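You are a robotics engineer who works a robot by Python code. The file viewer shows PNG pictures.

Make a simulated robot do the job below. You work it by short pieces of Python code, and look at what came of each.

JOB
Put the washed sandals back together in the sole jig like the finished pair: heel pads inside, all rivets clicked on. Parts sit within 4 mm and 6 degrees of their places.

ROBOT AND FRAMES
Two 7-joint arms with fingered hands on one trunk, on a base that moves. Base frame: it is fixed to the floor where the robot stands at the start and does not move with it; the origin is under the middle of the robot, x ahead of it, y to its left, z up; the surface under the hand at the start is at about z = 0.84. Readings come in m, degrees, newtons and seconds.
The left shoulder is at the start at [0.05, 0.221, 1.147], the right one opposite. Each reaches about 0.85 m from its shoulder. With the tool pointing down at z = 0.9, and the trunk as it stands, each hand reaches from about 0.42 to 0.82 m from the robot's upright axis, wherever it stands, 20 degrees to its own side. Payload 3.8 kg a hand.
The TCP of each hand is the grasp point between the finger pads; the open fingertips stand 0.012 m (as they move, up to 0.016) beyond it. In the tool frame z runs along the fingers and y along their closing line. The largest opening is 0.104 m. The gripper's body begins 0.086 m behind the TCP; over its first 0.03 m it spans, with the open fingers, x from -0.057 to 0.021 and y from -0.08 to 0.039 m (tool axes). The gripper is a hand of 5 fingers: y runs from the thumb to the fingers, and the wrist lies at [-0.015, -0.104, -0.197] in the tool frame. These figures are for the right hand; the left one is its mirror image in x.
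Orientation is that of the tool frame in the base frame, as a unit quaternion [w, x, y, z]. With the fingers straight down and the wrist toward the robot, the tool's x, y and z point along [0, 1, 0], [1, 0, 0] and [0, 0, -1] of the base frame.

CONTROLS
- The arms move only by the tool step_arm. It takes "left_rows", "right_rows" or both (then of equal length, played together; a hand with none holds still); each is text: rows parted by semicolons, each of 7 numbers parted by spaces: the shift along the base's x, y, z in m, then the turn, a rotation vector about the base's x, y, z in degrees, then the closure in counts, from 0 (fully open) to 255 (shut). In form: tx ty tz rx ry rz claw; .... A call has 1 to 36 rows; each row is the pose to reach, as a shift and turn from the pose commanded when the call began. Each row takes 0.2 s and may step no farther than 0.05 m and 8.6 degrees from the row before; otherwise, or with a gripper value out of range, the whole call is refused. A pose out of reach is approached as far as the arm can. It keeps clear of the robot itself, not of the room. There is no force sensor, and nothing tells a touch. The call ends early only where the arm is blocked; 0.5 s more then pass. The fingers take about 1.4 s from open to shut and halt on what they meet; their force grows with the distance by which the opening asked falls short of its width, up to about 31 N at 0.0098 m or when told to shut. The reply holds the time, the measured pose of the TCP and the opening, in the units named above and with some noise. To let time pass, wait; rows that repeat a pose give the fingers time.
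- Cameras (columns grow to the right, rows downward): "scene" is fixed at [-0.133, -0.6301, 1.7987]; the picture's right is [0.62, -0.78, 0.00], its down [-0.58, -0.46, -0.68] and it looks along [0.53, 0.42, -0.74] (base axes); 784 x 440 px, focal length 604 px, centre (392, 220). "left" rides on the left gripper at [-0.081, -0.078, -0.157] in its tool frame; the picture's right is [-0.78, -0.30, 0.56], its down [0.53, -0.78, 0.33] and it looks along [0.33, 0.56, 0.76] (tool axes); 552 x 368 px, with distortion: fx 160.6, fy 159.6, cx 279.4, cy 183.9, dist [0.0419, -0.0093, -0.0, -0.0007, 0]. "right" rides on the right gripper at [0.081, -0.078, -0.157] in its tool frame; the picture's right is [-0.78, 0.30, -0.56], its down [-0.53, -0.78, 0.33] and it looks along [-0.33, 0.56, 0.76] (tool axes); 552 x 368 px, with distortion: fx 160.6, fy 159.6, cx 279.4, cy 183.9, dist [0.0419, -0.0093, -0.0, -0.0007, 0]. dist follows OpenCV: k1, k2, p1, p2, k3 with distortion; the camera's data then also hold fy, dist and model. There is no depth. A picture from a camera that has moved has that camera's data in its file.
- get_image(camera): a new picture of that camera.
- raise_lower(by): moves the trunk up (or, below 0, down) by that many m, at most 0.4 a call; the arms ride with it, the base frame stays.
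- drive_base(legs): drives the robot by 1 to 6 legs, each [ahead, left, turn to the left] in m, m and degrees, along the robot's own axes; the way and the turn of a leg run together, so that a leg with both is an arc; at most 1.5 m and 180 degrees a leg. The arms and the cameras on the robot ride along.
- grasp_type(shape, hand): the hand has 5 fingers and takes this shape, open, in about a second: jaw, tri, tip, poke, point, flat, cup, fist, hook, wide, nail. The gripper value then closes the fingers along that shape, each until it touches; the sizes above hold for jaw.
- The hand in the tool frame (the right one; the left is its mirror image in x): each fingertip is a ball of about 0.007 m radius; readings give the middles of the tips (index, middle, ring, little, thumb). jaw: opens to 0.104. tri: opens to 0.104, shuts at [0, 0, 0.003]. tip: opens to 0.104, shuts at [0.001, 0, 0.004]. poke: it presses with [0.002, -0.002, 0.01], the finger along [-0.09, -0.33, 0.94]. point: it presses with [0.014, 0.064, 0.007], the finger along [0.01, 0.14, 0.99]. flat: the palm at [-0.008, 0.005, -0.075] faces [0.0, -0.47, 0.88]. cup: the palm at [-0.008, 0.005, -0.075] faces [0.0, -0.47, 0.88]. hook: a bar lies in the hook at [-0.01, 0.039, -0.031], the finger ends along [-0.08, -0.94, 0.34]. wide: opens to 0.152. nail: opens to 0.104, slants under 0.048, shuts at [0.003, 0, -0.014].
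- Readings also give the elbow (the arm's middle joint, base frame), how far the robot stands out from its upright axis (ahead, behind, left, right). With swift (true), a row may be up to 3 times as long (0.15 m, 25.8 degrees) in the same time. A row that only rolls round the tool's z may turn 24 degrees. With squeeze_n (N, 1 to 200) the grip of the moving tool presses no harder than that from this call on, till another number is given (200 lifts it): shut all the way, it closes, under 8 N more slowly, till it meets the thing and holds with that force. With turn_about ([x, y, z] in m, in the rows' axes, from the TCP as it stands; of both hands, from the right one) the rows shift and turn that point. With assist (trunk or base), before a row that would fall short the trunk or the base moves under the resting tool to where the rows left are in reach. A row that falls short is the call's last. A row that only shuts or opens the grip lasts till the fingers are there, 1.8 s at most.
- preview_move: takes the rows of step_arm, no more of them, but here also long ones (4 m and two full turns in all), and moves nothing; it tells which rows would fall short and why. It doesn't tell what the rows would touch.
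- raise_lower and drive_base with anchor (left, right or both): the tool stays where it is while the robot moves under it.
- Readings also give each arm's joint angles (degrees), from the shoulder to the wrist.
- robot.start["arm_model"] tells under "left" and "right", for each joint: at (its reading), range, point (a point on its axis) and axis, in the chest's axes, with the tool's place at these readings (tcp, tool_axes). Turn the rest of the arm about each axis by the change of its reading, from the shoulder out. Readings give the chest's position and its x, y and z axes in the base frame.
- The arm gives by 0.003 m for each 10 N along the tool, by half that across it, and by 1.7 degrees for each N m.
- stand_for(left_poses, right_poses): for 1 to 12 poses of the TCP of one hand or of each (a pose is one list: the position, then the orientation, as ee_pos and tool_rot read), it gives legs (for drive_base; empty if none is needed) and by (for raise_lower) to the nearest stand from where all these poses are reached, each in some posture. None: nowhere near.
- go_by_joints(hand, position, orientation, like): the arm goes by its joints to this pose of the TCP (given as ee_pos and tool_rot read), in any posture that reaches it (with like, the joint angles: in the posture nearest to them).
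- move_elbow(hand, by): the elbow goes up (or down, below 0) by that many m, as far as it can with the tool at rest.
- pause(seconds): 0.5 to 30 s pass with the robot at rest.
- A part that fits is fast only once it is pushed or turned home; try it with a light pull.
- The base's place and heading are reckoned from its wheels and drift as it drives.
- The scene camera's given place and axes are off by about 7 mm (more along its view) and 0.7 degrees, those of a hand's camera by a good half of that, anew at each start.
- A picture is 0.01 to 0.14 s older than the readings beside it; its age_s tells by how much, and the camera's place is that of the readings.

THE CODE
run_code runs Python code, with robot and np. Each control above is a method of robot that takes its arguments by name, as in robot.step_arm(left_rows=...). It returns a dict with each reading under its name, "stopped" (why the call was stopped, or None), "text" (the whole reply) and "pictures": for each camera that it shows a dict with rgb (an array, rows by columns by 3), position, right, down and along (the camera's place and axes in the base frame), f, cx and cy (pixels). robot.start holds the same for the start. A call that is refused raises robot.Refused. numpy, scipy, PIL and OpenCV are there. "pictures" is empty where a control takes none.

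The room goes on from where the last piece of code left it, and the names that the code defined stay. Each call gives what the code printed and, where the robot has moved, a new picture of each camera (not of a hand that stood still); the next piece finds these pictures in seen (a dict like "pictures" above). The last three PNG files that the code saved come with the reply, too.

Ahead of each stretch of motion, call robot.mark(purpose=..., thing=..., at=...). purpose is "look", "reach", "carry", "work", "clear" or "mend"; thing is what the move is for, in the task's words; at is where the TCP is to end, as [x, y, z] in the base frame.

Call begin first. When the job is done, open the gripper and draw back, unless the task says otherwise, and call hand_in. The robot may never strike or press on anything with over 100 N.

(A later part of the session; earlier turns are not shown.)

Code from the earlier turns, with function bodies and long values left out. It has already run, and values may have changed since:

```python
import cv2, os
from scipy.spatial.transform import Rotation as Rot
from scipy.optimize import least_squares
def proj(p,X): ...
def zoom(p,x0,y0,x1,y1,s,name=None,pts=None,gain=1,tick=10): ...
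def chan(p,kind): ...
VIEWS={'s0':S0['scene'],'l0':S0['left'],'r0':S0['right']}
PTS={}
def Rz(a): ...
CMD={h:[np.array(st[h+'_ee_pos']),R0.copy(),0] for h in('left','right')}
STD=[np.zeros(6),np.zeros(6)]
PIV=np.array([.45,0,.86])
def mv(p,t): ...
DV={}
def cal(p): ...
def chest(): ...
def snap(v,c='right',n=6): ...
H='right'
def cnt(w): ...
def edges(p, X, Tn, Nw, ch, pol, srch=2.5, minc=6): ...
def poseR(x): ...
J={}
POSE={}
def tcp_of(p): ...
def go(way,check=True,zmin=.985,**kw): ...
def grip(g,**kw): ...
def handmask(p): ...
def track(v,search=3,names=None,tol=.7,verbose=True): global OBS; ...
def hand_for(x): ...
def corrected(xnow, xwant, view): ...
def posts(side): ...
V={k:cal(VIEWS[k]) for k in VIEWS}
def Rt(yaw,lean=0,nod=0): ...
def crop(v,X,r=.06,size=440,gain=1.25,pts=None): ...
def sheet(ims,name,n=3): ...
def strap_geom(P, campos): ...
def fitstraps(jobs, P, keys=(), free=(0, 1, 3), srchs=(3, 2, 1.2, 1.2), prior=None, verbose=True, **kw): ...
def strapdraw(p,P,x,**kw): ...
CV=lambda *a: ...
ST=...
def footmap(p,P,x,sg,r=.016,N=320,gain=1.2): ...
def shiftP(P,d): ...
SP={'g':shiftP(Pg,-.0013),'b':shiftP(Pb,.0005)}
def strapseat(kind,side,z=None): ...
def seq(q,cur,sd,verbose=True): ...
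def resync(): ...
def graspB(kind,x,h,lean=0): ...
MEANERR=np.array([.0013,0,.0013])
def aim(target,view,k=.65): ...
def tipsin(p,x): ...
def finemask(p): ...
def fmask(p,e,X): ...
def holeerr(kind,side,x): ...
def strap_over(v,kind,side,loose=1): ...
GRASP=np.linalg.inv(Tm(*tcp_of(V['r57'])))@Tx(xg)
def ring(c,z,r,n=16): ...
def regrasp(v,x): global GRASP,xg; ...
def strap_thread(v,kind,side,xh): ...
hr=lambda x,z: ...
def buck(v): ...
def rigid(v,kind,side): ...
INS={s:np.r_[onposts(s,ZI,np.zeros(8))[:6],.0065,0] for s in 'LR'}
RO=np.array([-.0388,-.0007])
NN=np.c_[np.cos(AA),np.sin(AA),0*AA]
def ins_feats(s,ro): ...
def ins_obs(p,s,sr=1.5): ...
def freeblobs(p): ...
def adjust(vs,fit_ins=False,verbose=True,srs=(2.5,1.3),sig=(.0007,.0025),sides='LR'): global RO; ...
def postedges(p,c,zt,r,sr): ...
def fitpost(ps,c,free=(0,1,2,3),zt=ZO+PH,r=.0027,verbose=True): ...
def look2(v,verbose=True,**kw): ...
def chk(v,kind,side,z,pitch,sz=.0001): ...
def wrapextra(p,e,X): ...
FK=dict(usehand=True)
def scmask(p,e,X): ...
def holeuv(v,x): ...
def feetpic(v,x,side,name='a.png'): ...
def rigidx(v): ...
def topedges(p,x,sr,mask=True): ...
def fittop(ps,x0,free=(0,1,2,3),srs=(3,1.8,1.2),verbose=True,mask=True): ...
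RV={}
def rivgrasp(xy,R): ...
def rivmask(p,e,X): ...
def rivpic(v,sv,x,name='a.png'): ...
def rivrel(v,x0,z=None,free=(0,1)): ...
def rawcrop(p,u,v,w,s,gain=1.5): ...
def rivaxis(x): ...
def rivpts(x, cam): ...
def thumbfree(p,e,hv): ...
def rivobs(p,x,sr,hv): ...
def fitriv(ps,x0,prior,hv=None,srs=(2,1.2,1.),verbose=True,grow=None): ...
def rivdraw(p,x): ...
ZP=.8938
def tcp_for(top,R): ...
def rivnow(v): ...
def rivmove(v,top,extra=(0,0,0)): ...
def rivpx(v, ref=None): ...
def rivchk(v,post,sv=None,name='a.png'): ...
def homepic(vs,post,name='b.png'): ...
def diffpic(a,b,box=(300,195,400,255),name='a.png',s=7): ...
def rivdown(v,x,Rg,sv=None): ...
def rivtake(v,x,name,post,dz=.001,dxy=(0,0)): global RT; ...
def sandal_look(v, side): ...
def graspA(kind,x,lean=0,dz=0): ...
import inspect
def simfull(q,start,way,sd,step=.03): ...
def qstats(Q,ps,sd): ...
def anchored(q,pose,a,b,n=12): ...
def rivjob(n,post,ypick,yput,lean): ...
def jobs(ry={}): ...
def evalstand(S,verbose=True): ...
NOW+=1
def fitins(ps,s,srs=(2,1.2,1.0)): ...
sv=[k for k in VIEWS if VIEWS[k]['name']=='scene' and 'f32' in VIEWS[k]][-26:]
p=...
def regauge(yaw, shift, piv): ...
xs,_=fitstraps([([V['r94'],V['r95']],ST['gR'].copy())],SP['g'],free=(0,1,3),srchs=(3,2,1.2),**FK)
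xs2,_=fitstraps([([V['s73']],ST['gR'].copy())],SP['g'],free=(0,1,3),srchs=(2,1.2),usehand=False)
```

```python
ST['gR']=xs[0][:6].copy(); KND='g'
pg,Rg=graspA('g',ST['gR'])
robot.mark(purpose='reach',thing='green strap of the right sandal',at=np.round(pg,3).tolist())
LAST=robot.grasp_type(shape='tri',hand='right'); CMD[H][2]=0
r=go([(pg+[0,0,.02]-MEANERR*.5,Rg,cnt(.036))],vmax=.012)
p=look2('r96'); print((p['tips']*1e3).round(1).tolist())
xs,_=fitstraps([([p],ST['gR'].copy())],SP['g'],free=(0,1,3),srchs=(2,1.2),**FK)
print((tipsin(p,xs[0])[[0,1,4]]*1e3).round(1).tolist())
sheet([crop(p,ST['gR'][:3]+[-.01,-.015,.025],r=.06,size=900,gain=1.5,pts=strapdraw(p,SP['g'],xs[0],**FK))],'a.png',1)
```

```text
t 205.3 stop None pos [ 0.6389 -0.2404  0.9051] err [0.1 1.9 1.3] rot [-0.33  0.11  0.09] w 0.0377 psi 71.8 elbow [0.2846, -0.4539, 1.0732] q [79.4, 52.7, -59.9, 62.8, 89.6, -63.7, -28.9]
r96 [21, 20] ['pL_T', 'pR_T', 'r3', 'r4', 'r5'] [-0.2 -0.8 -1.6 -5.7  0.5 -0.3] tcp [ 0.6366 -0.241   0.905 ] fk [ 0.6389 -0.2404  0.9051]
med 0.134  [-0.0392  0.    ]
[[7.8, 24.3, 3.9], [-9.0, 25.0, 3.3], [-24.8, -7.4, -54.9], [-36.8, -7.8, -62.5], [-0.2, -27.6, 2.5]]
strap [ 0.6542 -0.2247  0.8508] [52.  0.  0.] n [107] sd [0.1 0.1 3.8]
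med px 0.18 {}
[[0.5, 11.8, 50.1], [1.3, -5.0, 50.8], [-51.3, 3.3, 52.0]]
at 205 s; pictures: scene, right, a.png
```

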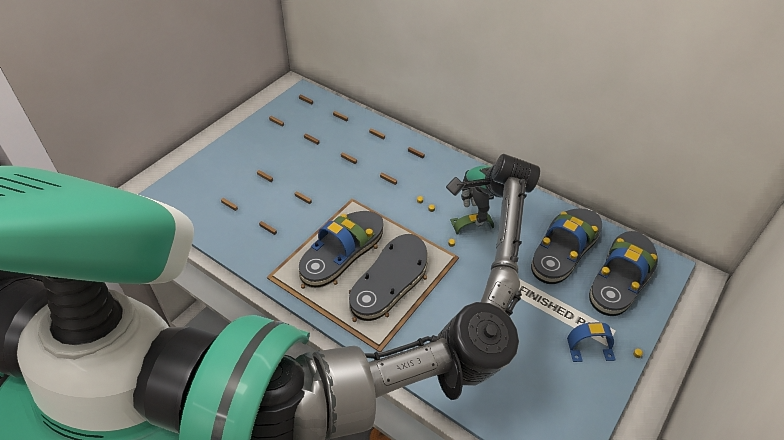

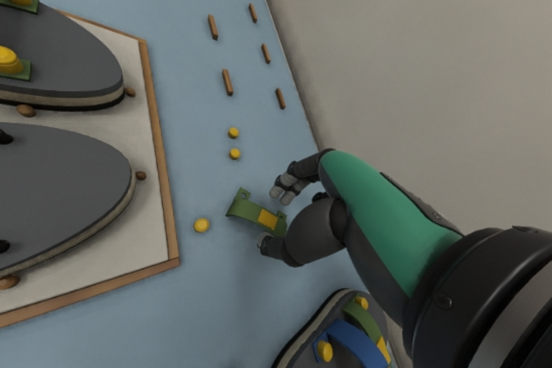

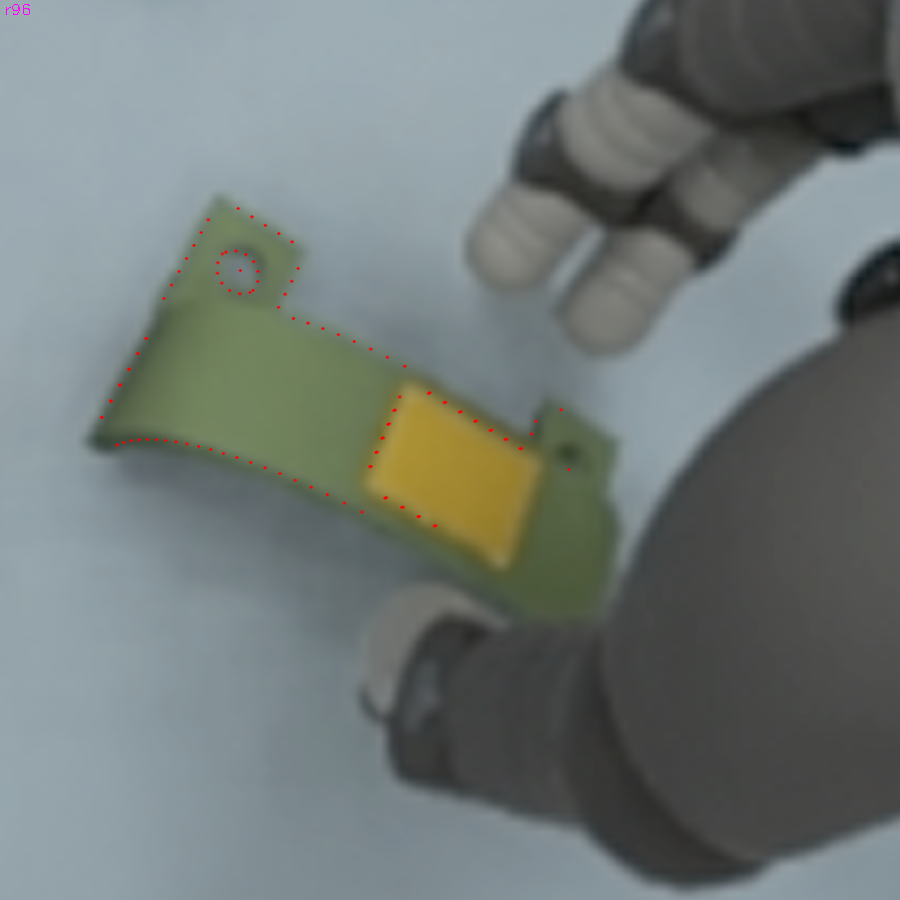

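```python
MEANERR=np.array([-.0003,.0005,.001])
ST['gR'][:6]=(ST['gR'][:6]+xs[0][:6])/2; pg,Rg=graspA('g',ST['gR'])
c=aim(pg-[0,0,.0003],p,.7); g=CMD[H][2]
r=go([(c+[0,0,.008],Rg,cnt(.033),.012),(c,Rg,cnt(.03),.006)])
p=look2('r97'); print((p['tips']*1e3).round(1).tolist())
xs,_=fitstraps([([p],ST['gR'].copy())],SP['g'],free=(0,1,3),srchs=(2,1.2),**FK)
print((tipsin(p,xs[0])[[0,1,4]]*1e3).round(1).tolist())
sheet([crop(p,ST['gR'][:3]+[-.01,-.015,.025],r=.06,size=900,gain=1.5,pts=strapdraw(p,SP['g'],xs[0],**FK))],'a.png',1)
```

```text
t 206.6 stop None pos [ 0.6417 -0.2434  0.8834] err [ 0.7 -0.1  0.5] rot [-0.11 -0.33 -0.11] w 0.0315 psi 72.3 elbow [0.2823, -0.4551, 1.0668] q [77.2, 52.2, -59.6, 61.5, 89.7, -61.2, -30.3]
r97 [10, 17] ['pL_T', 'pR_T', 'r3', 'r4', 'r5'] [-0.2 -1.  -2.1 -4.3 -1.   0.3] tcp [ 0.6404 -0.2437  0.8843] fk [ 0.6417 -0.2434  0.8834]
med 0.135  [-0.0392  0.    ]
[[7.5, 22.1, 4.0], [-8.3, 21.8, 3.3], [-25.0, -6.8, -56.3], [-37.3, -8.3, -61.4], [-0.7, -23.2, 3.7]]
strap [ 0.6541 -0.2246  0.8508] [52.3  0.   0. ] n [99] sd [0.1 0.1 3.1]
med px 0.13 {}
[[-1.3, 6.6, 29.5], [-1.7, -9.2, 30.3], [-46.7, -1.4, 29.9]]
at 207 s; pictures: scene, right, a.png
```

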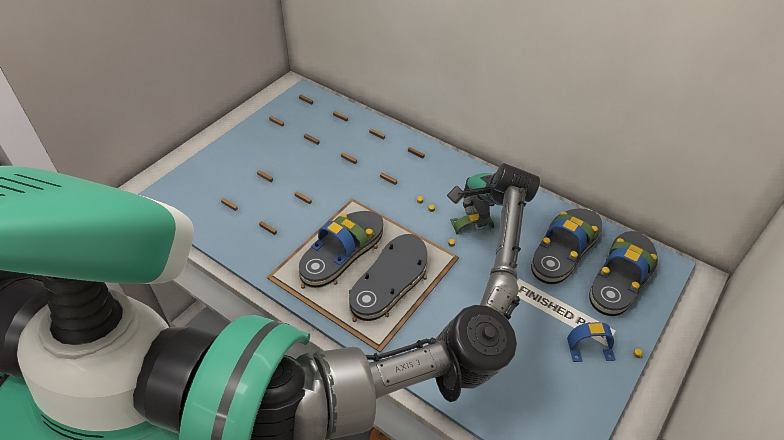

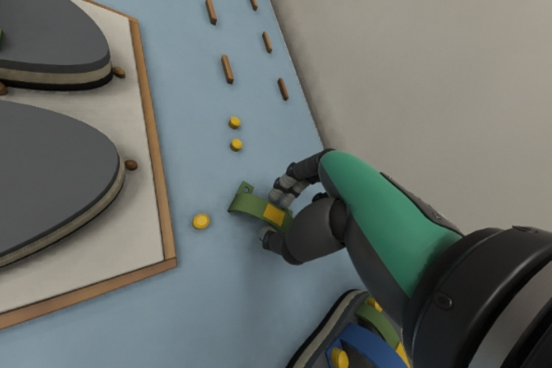

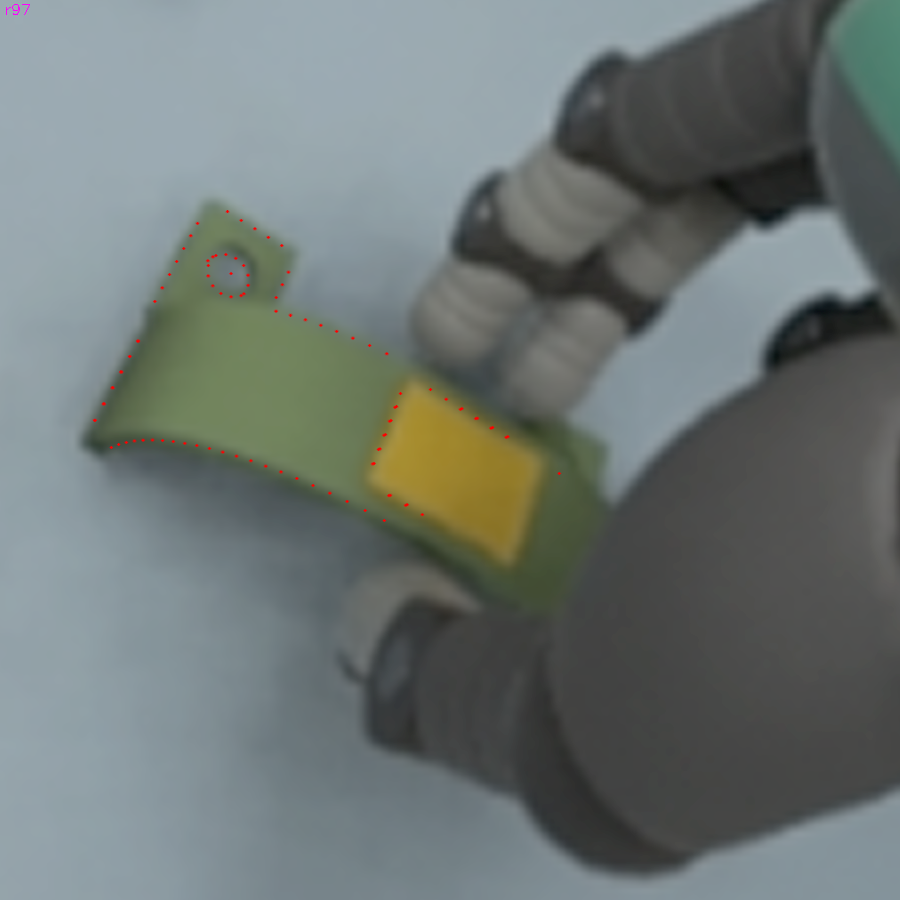

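```python
r=grip(255,squeeze_n=10)
p=look2('r98'); print((p['tips']*1e3).round(1).tolist())
xs,_=fitstraps([([p],ST['gR'].copy())],SP['g'],free=(0,1,2,3,4,5),prior=np.array([.003,.003,.0005,.05,.03,.05]),srchs=(3,2,1.2),**FK)
print((tipsin(p,xs[0])[[0,1,4]]*1e3).round(1).tolist())
V['s74']=cal(snap('s74','scene',10))
xs2,_=fitstraps([([p,V['s74']],xs[0].copy())],SP['g'],free=(0,1,2,3,4,5),prior=np.array([.003,.003,.001,.05,.03,.05]),srchs=(2,1.2),**FK)
sheet([crop(p,ST['gR'][:3]+[-.01,-.015,.025],r=.06,size=750,gain=1.5,pts=strapdraw(p,SP['g'],xs[0],**FK)),crop(V['s74'],ST['gR'][:3]+[-.01,-.015,.025],r=.06,size=750,gain=1.5,pts=strapdraw(V['s74'],SP['g'],xs[0],usehand=False))],'a.png',2)
```

```text
t 207.7 stop None pos [ 0.6418 -0.2435  0.8836] err [ 0.8 -0.2  0.7] rot [-0.11 -0.33 -0.11] w 0.0193 psi 72.3 elbow [0.2823, -0.4551, 1.0668] q [77.2, 52.2, -59.6, 61.5, 89.7, -61.2, -30.3]
r98 [10, 17] ['pL_T', 'pR_T', 'r3', 'r4', 'r5'] [-0.1 -1.1 -2.3 -4.  -0.9  0.3] tcp [ 0.6404 -0.2436  0.8847] fk [ 0.6418 -0.2435  0.8836]
med 0.131  [-0.0392  0.    ]
[[9.0, 14.9, 4.3], [-9.5, 15.0, 3.6], [-24.5, -6.7, -56.7], [-35.5, -8.3, -63.4], [-0.4, -18.8, 3.1]]
strap [ 0.653  -0.2253  0.8546] [52.64 -1.59 -1.42] n [78] sd [ 0.5  0.4  1.3  5.3 11.   7.6]
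med px 0.13 {}
[[-6.6, 7.1, 26.1], [-6.6, -11.4, 26.4], [-40.3, -2.1, 27.9]]
strap [ 0.6529 -0.2256  0.8538] [52.03 -0.77 -0.98] n [77, 117] sd [0.3 0.3 0.4 5.2 4.5 5.5]
med px 0.19 {}
at 208 s; pictures: scene, right, a.png
```

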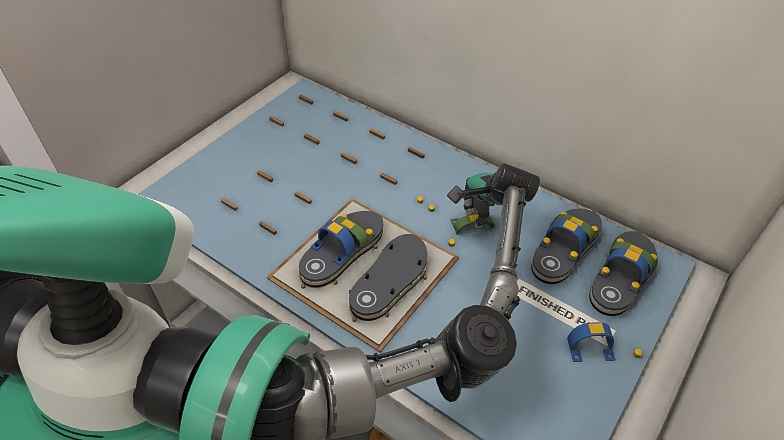

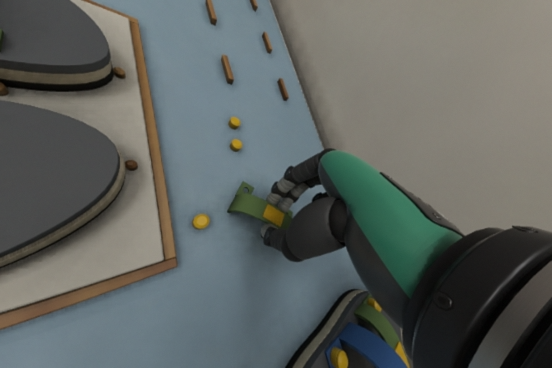

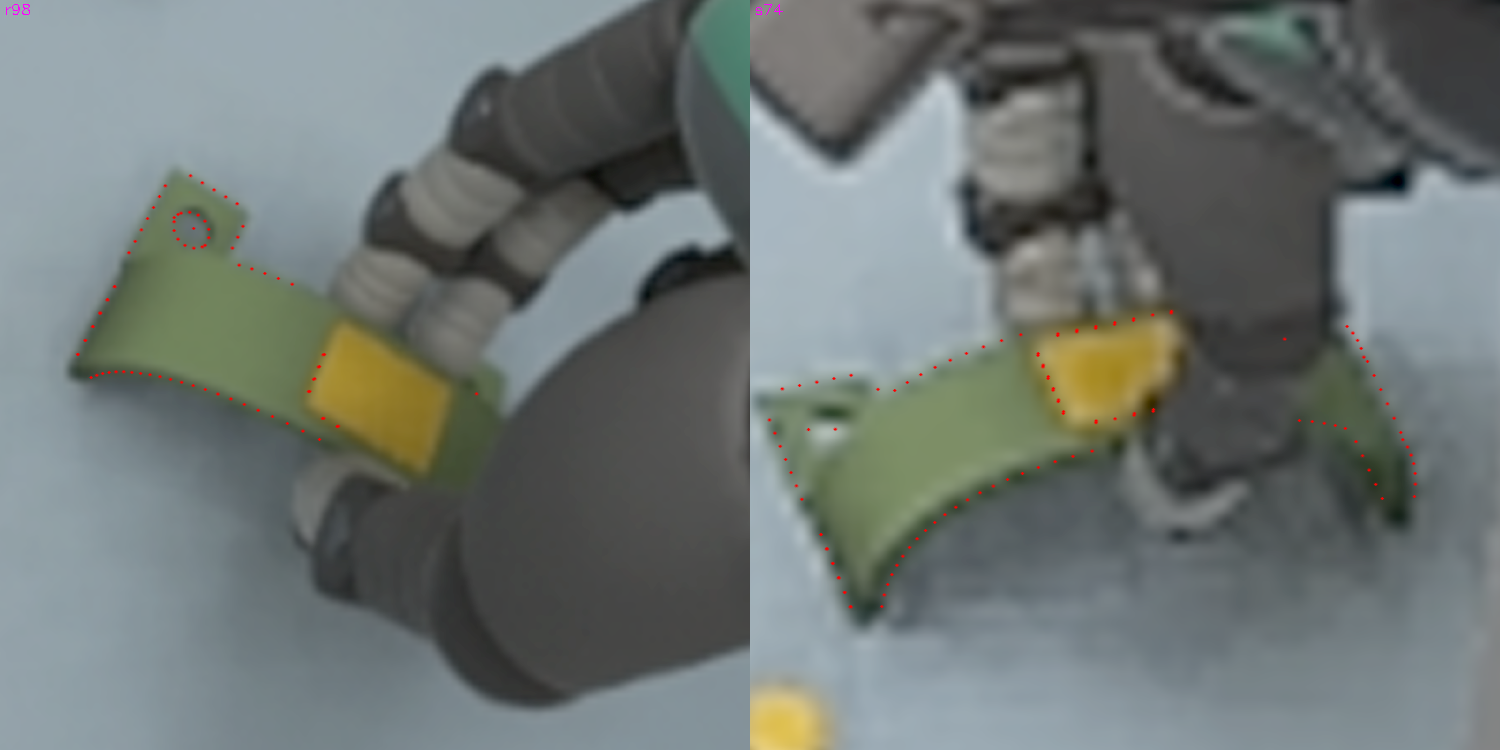

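```python
pr=np.array([.003,.003,.002,.05,.05,.05])
xa,_=fitstraps([([V['r97'],V['s73']],ST['gR'].copy())],SP['g'],free=(0,1,2,3,4,5),prior=pr,srchs=(2,1.2,1.2),**FK)
xb,_=fitstraps([([V['r98'],V['s74']],ST['gR'].copy())],SP['g'],free=(0,1,2,3,4,5),prior=pr,srchs=(3,2,1.2,1.2),**FK)
print((xb[0]-xa[0])[:3]*1e3,np.degrees((xb[0]-xa[0])[3:6]))
ims=[rawcrop(V[k],255,205,36,10,1.5) for k in('r97','r98')]+[rawcrop(V[k],472,221,26,14,1.3) for k in('s73','s74')]
sheet([cv2.resize(i,(720,720)) for i in ims],'a.png',2)
```

```text
strap [ 0.6536 -0.2246  0.8525] [52.43 -0.06 -0.84] n [93, 150] sd [0.2 0.2 0.3 3.2 3.5 4.5]
med px 0.13 {}
strap [ 0.6532 -0.2253  0.8534] [52.19 -0.79 -0.98] n [80, 118] sd [0.3 0.3 0.5 5.2 4.2 5.6]
med px 0.16 {}
[-0.45428632 -0.73713268  0.86555624] [-0.23707054 -0.73202687 -0.13699338]
at 208 s; pictures: a.png
```

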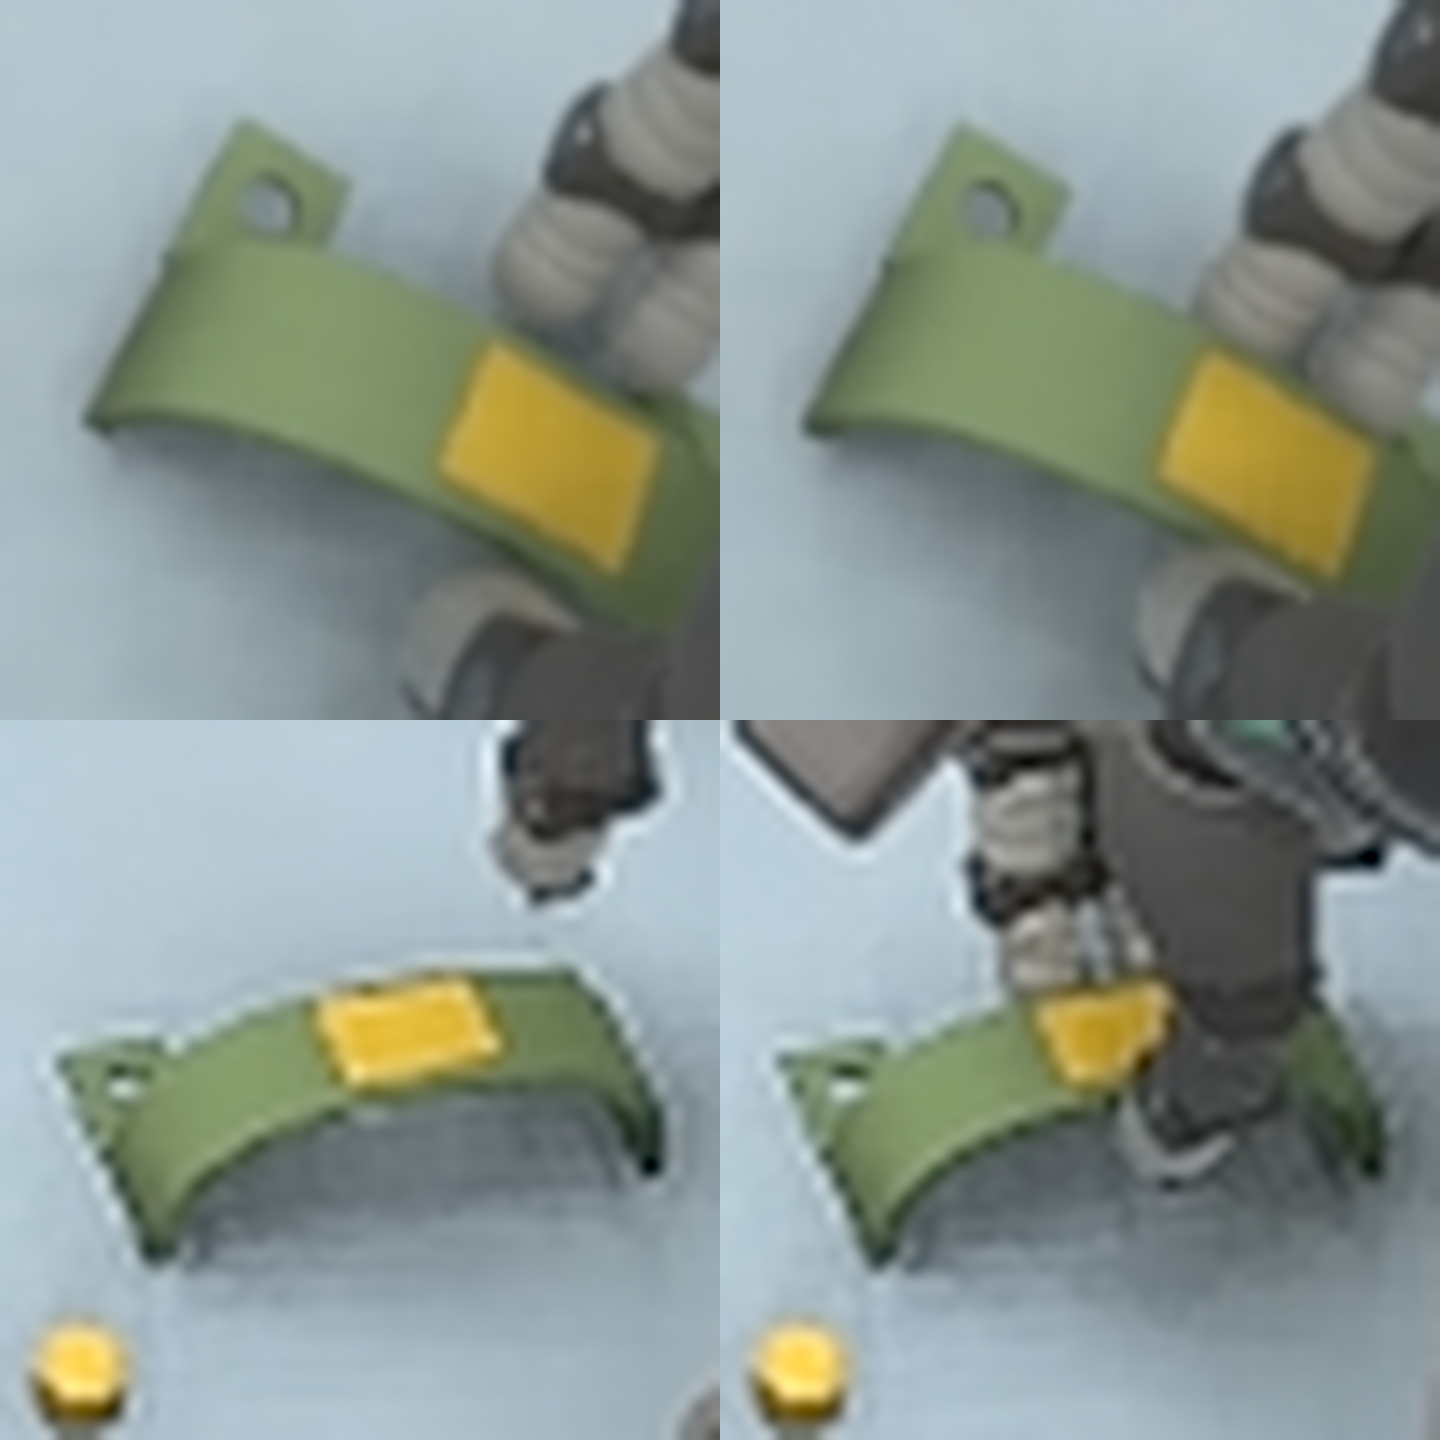

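```python
x0=ST['gR'].copy(); x0[2]+=.0003
xs,_=fitstraps([([V['r98']],x0)],SP['g'],free=(0,1,3),srchs=(2,1.2,1.2),**FK)
regrasp('r98',xs[0]); b0=buck('r98'); print(b0,GRASP.round(4))
xw=strapseat('g','R',ZP+.010); pw,Rw=hand_for(xw); print(pw,np.degrees(xw[3]))
robot.mark(purpose='carry',thing='green strap of the right sandal',at=np.round(hand_for(strapseat('g','R'))[0],3).tolist())
pa,Ra,_=CMD[H]; pw=pw-MEANERR
way=[(pa+[0,0,.012],Ra,255,.008),(pa+[-.01,0,.05],Ra,255,.025),(pw+[.02,0,.012],Rt(8),255,.03),(pw,Rw,255,.015)]
Q,ps=simfull(LAST['right_joint angles'],(pa,Ra),way,chest()); print(qstats(Q,ps,chest()))
r=go(way)
p=look2('r99'); x=chk('r99','g','R',None,None,.0003)
V['s75']=cal(snap('s75','scene',10))
sheet([crop(p,x[:3]+[-.01,0,.01],r=.06,size=750,gain=1.7,pts=np.vstack([strapdraw(p,SP['g'],x,**FK),proj(p,np.c_[posts('R')[:2,:2],[ZP]*2])])),crop(V['s75'],x[:3]+[-.01,0,.01],r=.06,size=750,gain=1.5,pts=strapdraw(V['s75'],SP['g'],x,usehand=False))],'a.png',2)
```

```text
strap [ 0.6537 -0.2253  0.8511] [52.13  0.    0.  ] n [81] sd [0.1 0.1 4.3]
med px 0.21 {}
[273.20332816 214.95318604] [[ 6.00e-04  1.00e+00 -7.40e-03  1.00e-03]
 [ 1.00e+00 -6.00e-04 -1.10e-03  2.27e-02]
 [-1.10e-03 -7.40e-03 -1.00e+00  3.35e-02]
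 [ 0.00e+00  0.00e+00  0.00e+00  1.00e+00]]
[ 0.44365638 -0.19546803  0.93737818] 2.705746551565382
{'m': np.float64(16.863712544398297), 'j': np.int64(4), 'ez': np.float64(1.0697244372496788), 'ew': np.float64(0.19276728545973043), 'ww': np.float64(0.3733881898681147), 'dmax': np.float64(0.5613365598871932), 'dmin': np.float64(0.3304706616299577), 'q': array([ 78.,  70., -66., 127.,  51., -87.,  72.])}
t 210.5 stop None pos [ 0.443  -0.1956  0.9363] err [-1.   0.4 -0.1] rot [-0.14 -0.13  0.09] w 0.0178 psi 81.6 elbow [0.2354, -0.5215, 1.0944] q [77.2, 69.8, -65.0, 127.3, 50.9, -87.1, 72.1]
r99 [130, 142] ['pL_FR', 'pL_RR', 'pR_FL', 'pR_RL', 'r3', 'r4'] [-0.8  0.  -1.  -2.1  2.4  2.1] tcp [ 0.4429 -0.1948  0.9363] fk [ 0.443  -0.1956  0.9363]
med 0.075  [-0.0392  0.    ]
r99 [130, 142] ['pL_FR', 'pL_RR', 'pR_FL', 'pR_RL', 'r3', 'r4'] [-0.8  0.  -1.  -2.1  2.4  2.1] tcp [ 0.4429 -0.1948  0.9363] fk [ 0.443  -0.1956  0.9363]
med 0.075  [-0.0392  0.    ]
rigid [[-0.6, 0.5, 9.1], [-0.8, 0.5, 9.4]] buckle shift [ 0.38 -0.79]
r99 [ 1.9 -1.9  0.3] [[-3.4, 2.5, 16.9], [-4.4, 2.5, 19.2]] [[-4.9, 5.5, 20.5], [-4.6, -13.0, 20.8], [-35.6, -3.8, 21.8]]
at 210 s; pictures: scene, right, a.png
```

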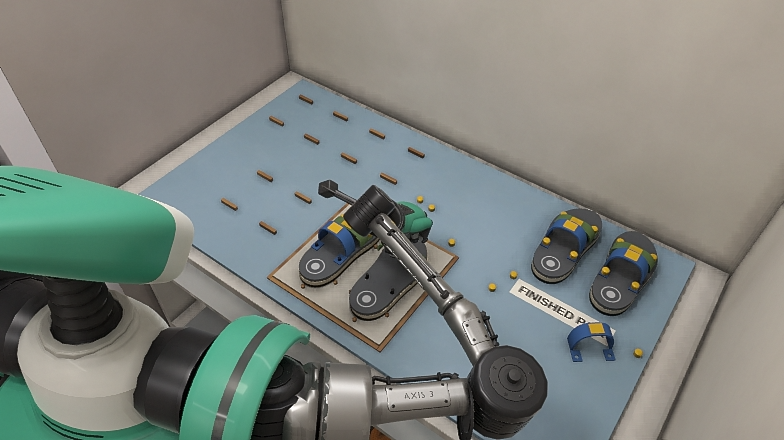

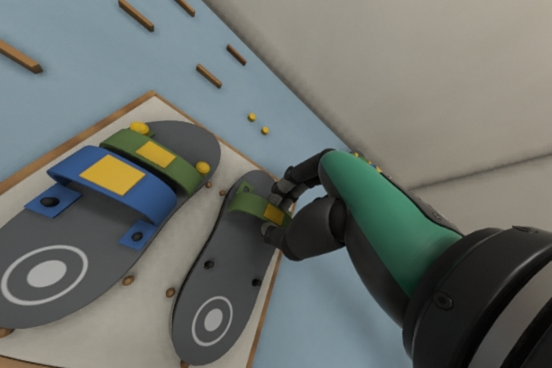

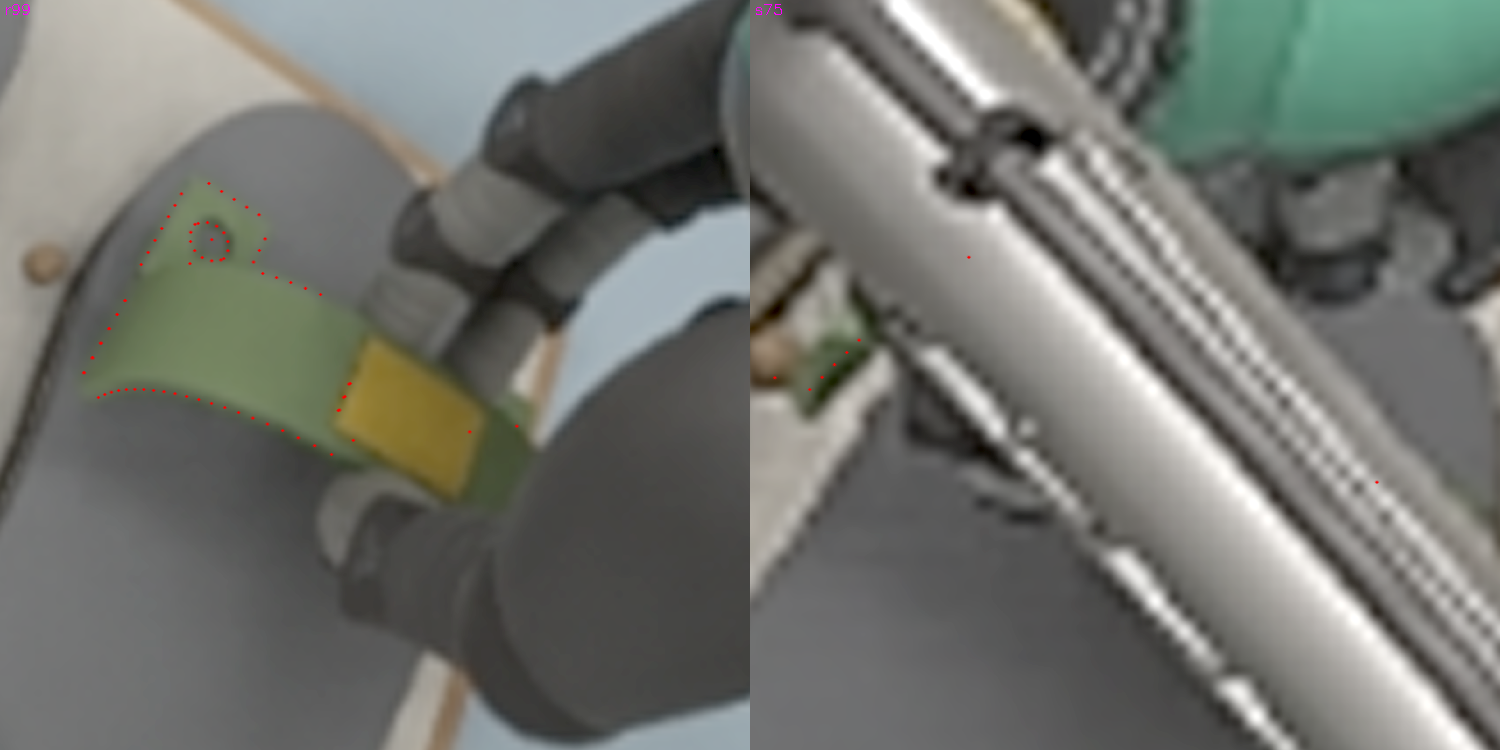

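```python
print((V['r98']['tips']*1e3).round(1).tolist()); print((V['r99']['tips']*1e3).round(1).tolist())
ims=[rawcrop(V[k],260,208,38,10,1.7) for k in('r98','r99')]
sheet(ims,'a.png',2)
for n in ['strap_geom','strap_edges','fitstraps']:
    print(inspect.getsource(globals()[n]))
```

```text
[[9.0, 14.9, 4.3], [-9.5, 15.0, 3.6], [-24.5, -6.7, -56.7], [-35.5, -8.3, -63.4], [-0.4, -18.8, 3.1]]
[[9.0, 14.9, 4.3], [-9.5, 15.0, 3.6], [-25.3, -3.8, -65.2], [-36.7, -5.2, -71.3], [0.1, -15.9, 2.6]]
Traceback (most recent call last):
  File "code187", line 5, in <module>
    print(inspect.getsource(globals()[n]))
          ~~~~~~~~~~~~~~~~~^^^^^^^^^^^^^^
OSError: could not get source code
at 210 s; pictures: a.png
```

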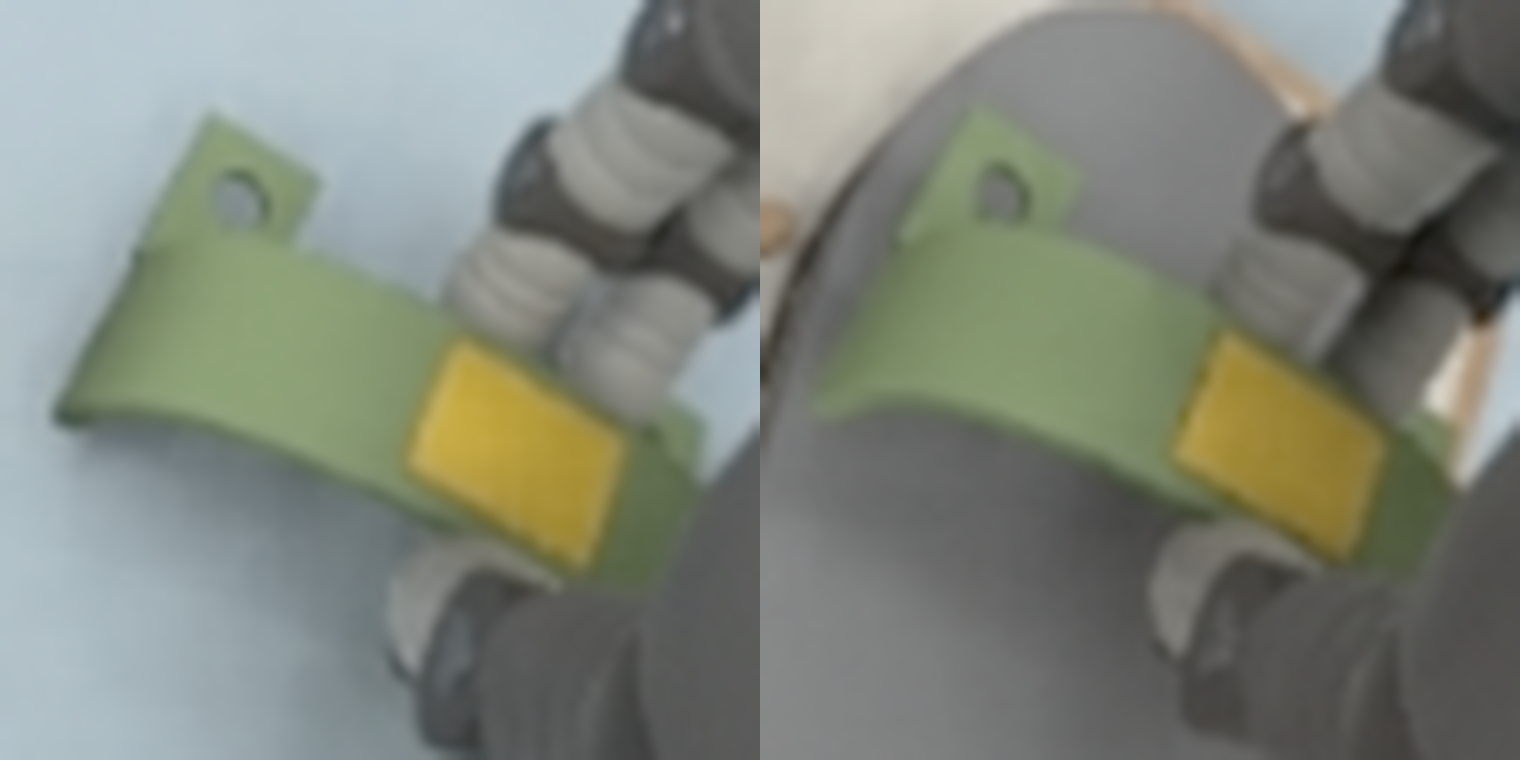

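```python
GRASP[1,3]+=.001; b0=buck('r99'); PRm=np.array(posts('R')); print(PRm.round(4))
def seenposts(c,vs):
    out=[]
    for v in vs:
        p=V[v]; X=np.r_[c[:2],ZP]; d=X-p['position']; uv=proj(p,X)
        if (d@p['along'])<.45*np.linalg.norm(d) or not(6<uv[0]<p['rgb'].shape[1]-6 and 6<uv[1]<p['rgb'].shape[0]-6): continue
        if p['name']=='right' and cv2.dilate(handmask(p),np.ones((9,9),np.uint8))[int(uv[1]),int(uv[0])]: continue
        if p['f32'][int(round(uv[1])),int(round(uv[0]))].mean()>.6*np.median(p['f32'][int(uv[1])-6:int(uv[1])+7,int(uv[0])-6:int(uv[0])+7]): continue
        out.append(v)
    return out
cand=[v for v in V if v[0]=='r' and v in DV and v[1:3].isdigit() and int(''.join(ch for ch in v[1:] if ch.isdigit()))>=55]
for i,c in enumerate(PRm):
    vs=seenposts(c,cand); print(i,vs)
    if vs: fitpost([V[v] for v in vs],c,free=(0,1),zt=ZP,r=.003)
    fitpost([V['s73']],c,free=(0,1),zt=ZP,r=.003)
    for v in vs[-3:]: print(v,end=' '); fitpost([V[v]],c,free=(0,1),zt=ZP,r=.003)
```

```text
[[ 0.4647 -0.1603  0.8655]
 [ 0.4679 -0.2272  0.8655]
 [ 0.3792 -0.1693  0.8655]
 [ 0.3819 -0.2282  0.8655]]
0 []
post [ 0.4648 -0.16    0.8938  0.003 ] d [0.1 0.2] [15] med 0.01
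1 []
post [ 0.4679 -0.2269  0.8938  0.003 ] d [0.  0.2] [15] med 0.05
2 []
post [ 0.3799 -0.1699  0.8938  0.003 ] d [ 0.6 -0.6] [12] med 0.09
3 ['r99']
post [ 0.3825 -0.2287  0.8938  0.003 ] d [ 0.6 -0.5] [9] med 0.04
post [ 0.3828 -0.2284  0.8938  0.003 ] d [ 0.8 -0.1] [15] med 0.07
r99 post [ 0.3825 -0.2287  0.8938  0.003 ] d [ 0.6 -0.5] [9] med 0.04
at 210 s; pictures: none, as the robot has not moved
```

```python
def seenposts(c,vs):
    out=[]
    for v in vs:
        p=V[v]; X=np.r_[c[:2],ZP-.004]; d=X-p['position']; uv=proj(p,X)
        if (d@p['along'])<.45*np.linalg.norm(d) or not(8<uv[0]<p['rgb'].shape[1]-8 and 8<uv[1]<p['rgb'].shape[0]-8): continue
        if p['name']=='right' and cv2.dilate(handmask(p),np.ones((5,5),np.uint8))[int(uv[1]),int(uv[0])]: continue
        w=p['f32'][int(uv[1])-7:int(uv[1])+8,int(uv[0])-7:int(uv[0])+8]
        if w[5:10,5:10].mean(2).min()>.6*np.median(w) or (w.max(2)-w.min(2)).mean()>12: continue
        out.append(v)
    return out
cand=[v for v in V if v[0]=='r' and v in DV and v[1:3].isdigit() and int(''.join(ch for ch in v[1:] if ch.isdigit()))>=45]
for i,c in enumerate(PRm):
    vs=seenposts(c,cand); print(i,vs)
    if vs: fitpost([V[v] for v in vs],c,free=(0,1),zt=ZP,r=.003)
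    for v in vs[-4:]: print(v,end=' '); fitpost([V[v]],c,free=(0,1),zt=ZP,r=.003)
for v in('r94','r95'):
    for c in PRm[:2]: print(v,end=' '); fitpost([V[v]],c,free=(0,1),zt=ZP,r=.003)
sheet([crop(V[v],np.r_[c[:2],ZP-.003],r=.012,size=400,gain=1.8,pts=proj(V[v],ring(c,ZP,.003,10))) for v,c in(('r95',PRm[0]),('r95',PRm[1]),('r99',PRm[2]),('r99',PRm[3]),('s73',PRm[0]),('s73',PRm[1]))],'a.png',3)
```

```text
0 ['r52', 'r53', 'r54', 'r58', 'r58b', 'r59', 'r60', 'r61', 'r62', 'r63', 'r64', 'r65', 'r66', 'r67', 'r71', 'r72', 'r73', 'r74', 'r75', 'r80', 'r81', 'r89', 'r90', 'r91', 'r92', 'r93', 'r94', 'r95']
post [ 0.4648 -0.16    0.8938  0.003 ] d [0.1 0.3] [15, 15, 15, 15, 15, 15, 15, 15, 15, 15, 15, 15, 15, 15, 15, 15, 15, 15, 15, 15, 6, 14, 15, 15, 15, 14, 15, 15] med 0.14
r92 post [ 0.4652 -0.1603  0.8938  0.003 ] d [ 0.5 -0. ] [15] med 0.03
r93 post [ 0.465  -0.1609  0.8938  0.003 ] d [ 0.3 -0.6] [15] med 0.08
r94 post [ 0.4647 -0.1601  0.8938  0.003 ] d [0.  0.2] [15] med 0.11
r95 post [ 0.4649 -0.1602  0.8938  0.003 ] d [0.2 0. ] [15] med 0.06
1 ['r95']
post [ 0.4686 -0.2271  0.8938  0.003 ] d [0.8 0.1] [14] med 0.11
r95 post [ 0.4686 -0.2271  0.8938  0.003 ] d [0.8 0.1] [14] med 0.11
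2 ['r45', 'r46', 'r52', 'r53', 'r54', 'r58', 'r59', 'r60', 'r61', 'r62', 'r63', 'r64', 'r65', 'r66', 'r67', 'r71', 'r72', 'r73', 'r74', 'r75', 'r80', 'r81', 'r82', 'r83', 'r84', 'r85', 'r86', 'r89', 'r90', 'r91', 'r92', 'r93', 'r99']
post [ 0.3793 -0.1698  0.8938  0.003 ] d [ 0.  -0.5] [10, 12, 15, 15, 15, 12, 12, 12, 12, 12, 12, 12, 12, 12, 12, 15, 15, 15, 15, 15, 15, 15, 15, 15, 14, 1, 5, 12, 11, 11, 12, 9, 15] med 0.18
r91 post [ 0.3792 -0.1696  0.8938  0.003 ] d [-0.  -0.3] [12] med 0.26
r92 post [ 0.3795 -0.1696  0.8938  0.003 ] d [ 0.2 -0.3] [12] med 0.09
r93 post [ 0.3786 -0.1688  0.8938  0.003 ] d [-0.6  0.5] [9] med 0.14
r99 post [ 0.3793 -0.1696  0.8938  0.003 ] d [ 0.  -0.4] [15] med 0.07
3 ['r45', 'r46', 'r89', 'r99']
post [ 0.3824 -0.2287  0.8938  0.003 ] d [ 0.4 -0.5] [14, 14, 5, 9] med 0.16
r45 post [ 0.3822 -0.2287  0.8938  0.003 ] d [ 0.3 -0.4] [14] med 0.1
r46 post [ 0.3822 -0.2288  0.8938  0.003 ] d [ 0.3 -0.6] [14] med 0.05
r89 post [ 0.3827 -0.2283  0.8938  0.003 ] d [ 0.8 -0. ] [6] med 0.05
r99 post [ 0.3825 -0.2287  0.8938  0.003 ] d [ 0.6 -0.5] [9] med 0.04
r94 post [ 0.4647 -0.1601  0.8938  0.003 ] d [0.  0.2] [15] med 0.11
r94 post [ 0.4684 -0.227   0.8938  0.003 ] d [0.6 0.2] [14] med 0.01
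r95 post [ 0.4649 -0.1602  0.8938  0.003 ] d [0.2 0. ] [15] med 0.06
r95 post [ 0.4686 -0.2271  0.8938  0.003 ] d [0.8 0.1] [14] med 0.11
at 210 s; pictures: a.png
```

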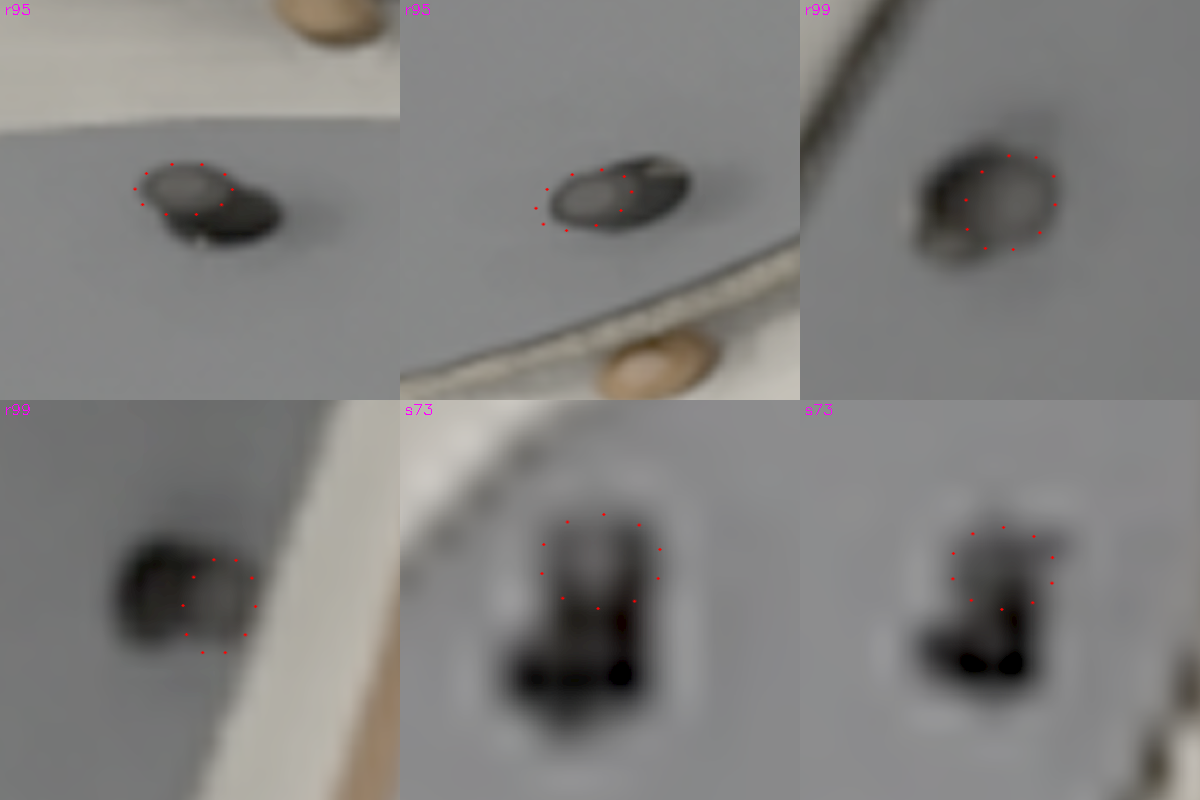

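```python
POSE['OR'][:2]+=[.0003,-.00045]; POSE['OR'][3]+=np.radians(.38)
x=rigidx('r99'); print((holeerr('g','R',x)*1e3).round(1),np.degrees(x[3:]).round(2))
xw=strapseat('g','R',ZP+.002); p1,R1=corrected(x,xw,V['r99'])
r=go([(p1,R1,255)],vmax=.005)
def chk2(v,kind,side):
    p=look2(v,verbose=False); x0=rigidx(v); print(v,'rigid',(holeerr(kind,side,x0)*1e3).round(1).tolist(),np.degrees(x0[3:]).round(2),'buckle shift',(buck(v)-b0).round(2),'w',LAST['right_grip_width'])
    xs,_=fitstraps([([p],x0)],SP[kind],free=(0,1,3),srchs=(2,1.2,1.2),verbose=False,**FK)
    print('   fit',(holeerr(kind,side,xs[0])*1e3).round(1).tolist(),np.degrees(xs[0][3]).round(2)); return x0,xs[0]
x0,x=chk2('r100','g','R'); feetpic('r100',x0,'R')
```

```text
[[ 0.3  0.4  9.1]
 [-0.3  0.4  9.4]] [ 2.6  -0.26 -0.13]
t 211.3 stop None pos [ 0.4452 -0.1951  0.9303] err [1.2 1.6 0.8] rot [0.01 0.14 0.25] w 0.0178 psi 81.8 elbow [0.2346, -0.5239, 1.0913] q [76.5, 70.2, -65.2, 127.0, 50.9, -85.7, 71.6]
r100 rigid [[-0.3, 0.6, 2.7], [-0.1, 0.6, 2.6]] [3.2  0.04 0.33] buckle shift [ 0.03 -0.  ] w 0.0178
   fit [[-0.4, 1.3, 2.7], [-0.7, 1.2, 2.6]] 2.78
at 211 s; pictures: scene, right, a.png
```

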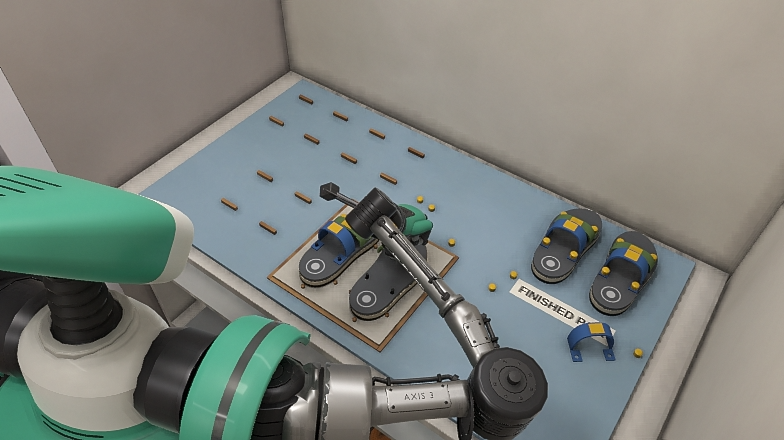

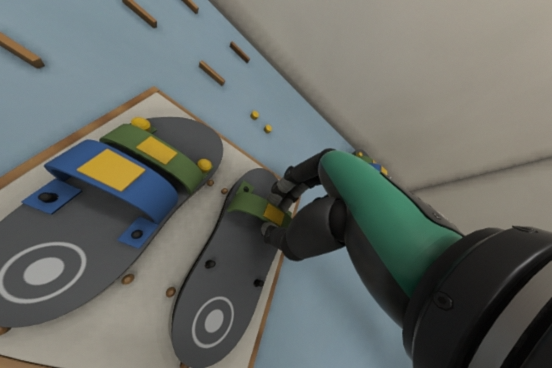

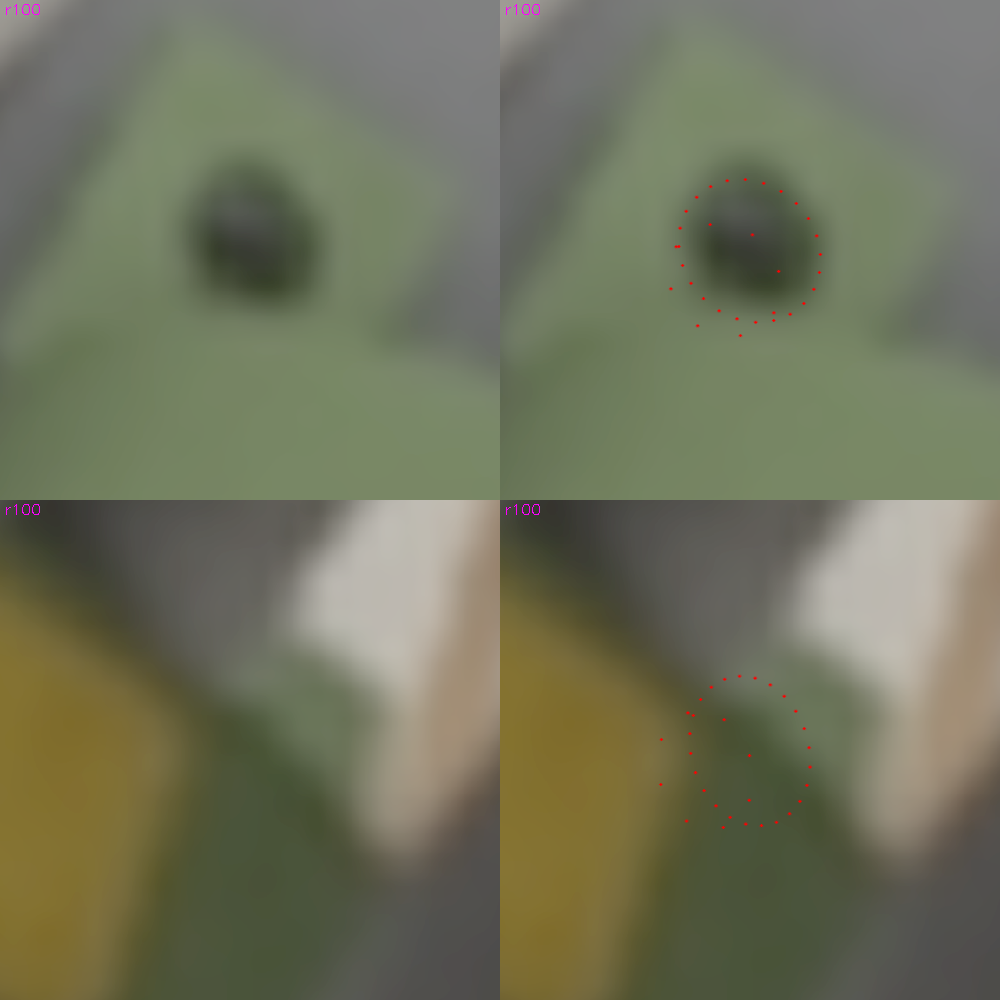

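```python
def holefit(p,X,r=.00375,pol=1,kind='light'):
    c=np.array(X,float); N=NN
    for sr in(2,1.2,1.):
        P_=c+N*r; e,n,ok,g=edges(p,P_,np.cross([0,0,1],N),N,chan(p,kind),pol,sr,3)
        s=least_squares(lambda z:np.r_[((proj(p,np.r_[z[:2],c[2]]+N[ok]*z[2])-e[ok])*n[ok]).sum(1)/.2,(z[2]-.0037)/.0005],np.r_[c[:2],r],loss='soft_l1',x_scale=1e-3); c[:2]=s.x[:2]; r=s.x[2]
    return c,r,ok.sum(),np.median(np.abs(s.fun))*.2
p=V['r100']; Xh=poseR(x0)@[0,.0335,.002]+x0[:3]
for pol in(1,-1):
    try: c,r_,n,m=holefit(p,Xh,pol=pol); print(pol,((c-Xh)*1e3).round(2),r_,n,m,'vs post',((c[:2]-posts('R')[0][:2])*1e3).round(2))
    except Exception as e: print(e)
def footpts(kind,x):
    P=SP[kind]; out=[]
    for s in(1,-1):
        a,b=P['hy']-P['fi'],P['hy']+P['fo']; 
        for t in np.linspace(0,1,9): out+=[[P['f1'],s*(a+(b-a)*t),.002],[P['f1']+(P['f2']-P['f1'])*t,s*a,.002],[P['f1']+(P['f2']-P['f1'])*t,s*b,.002]]
        out+=ring([0,s*P['hy']],.002,.00375,12).tolist()
    return np.array(out)@poseR(x).T+x[:3]
ims=[]
for v,xx in(('r100',x0),('r98',rigidx('r98')-np.r_[.001*np.cos(.91),.001*np.sin(.91),0,0,0,0]),('r96',ST['gR']),('r95',ST['gR'])):
    ims.append(crop(V[v],xx[:3]+poseR(xx)@[-.005,0,.005],r=.048,size=760,gain=1.8,pts=proj(V[v],footpts('g',xx))))
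sheet(ims,'a.png',2)
```

```text
1 [0.8  0.19 0.  ] 0.0036402955260275696 28 0.07275819771272994 vs post [0.53 0.78]
-1 [0. 0. 0.] 0.003699999158874452 0 3.3645021924738616e-07 vs post [-0.27  0.59]
at 211 s; pictures: a.png
```

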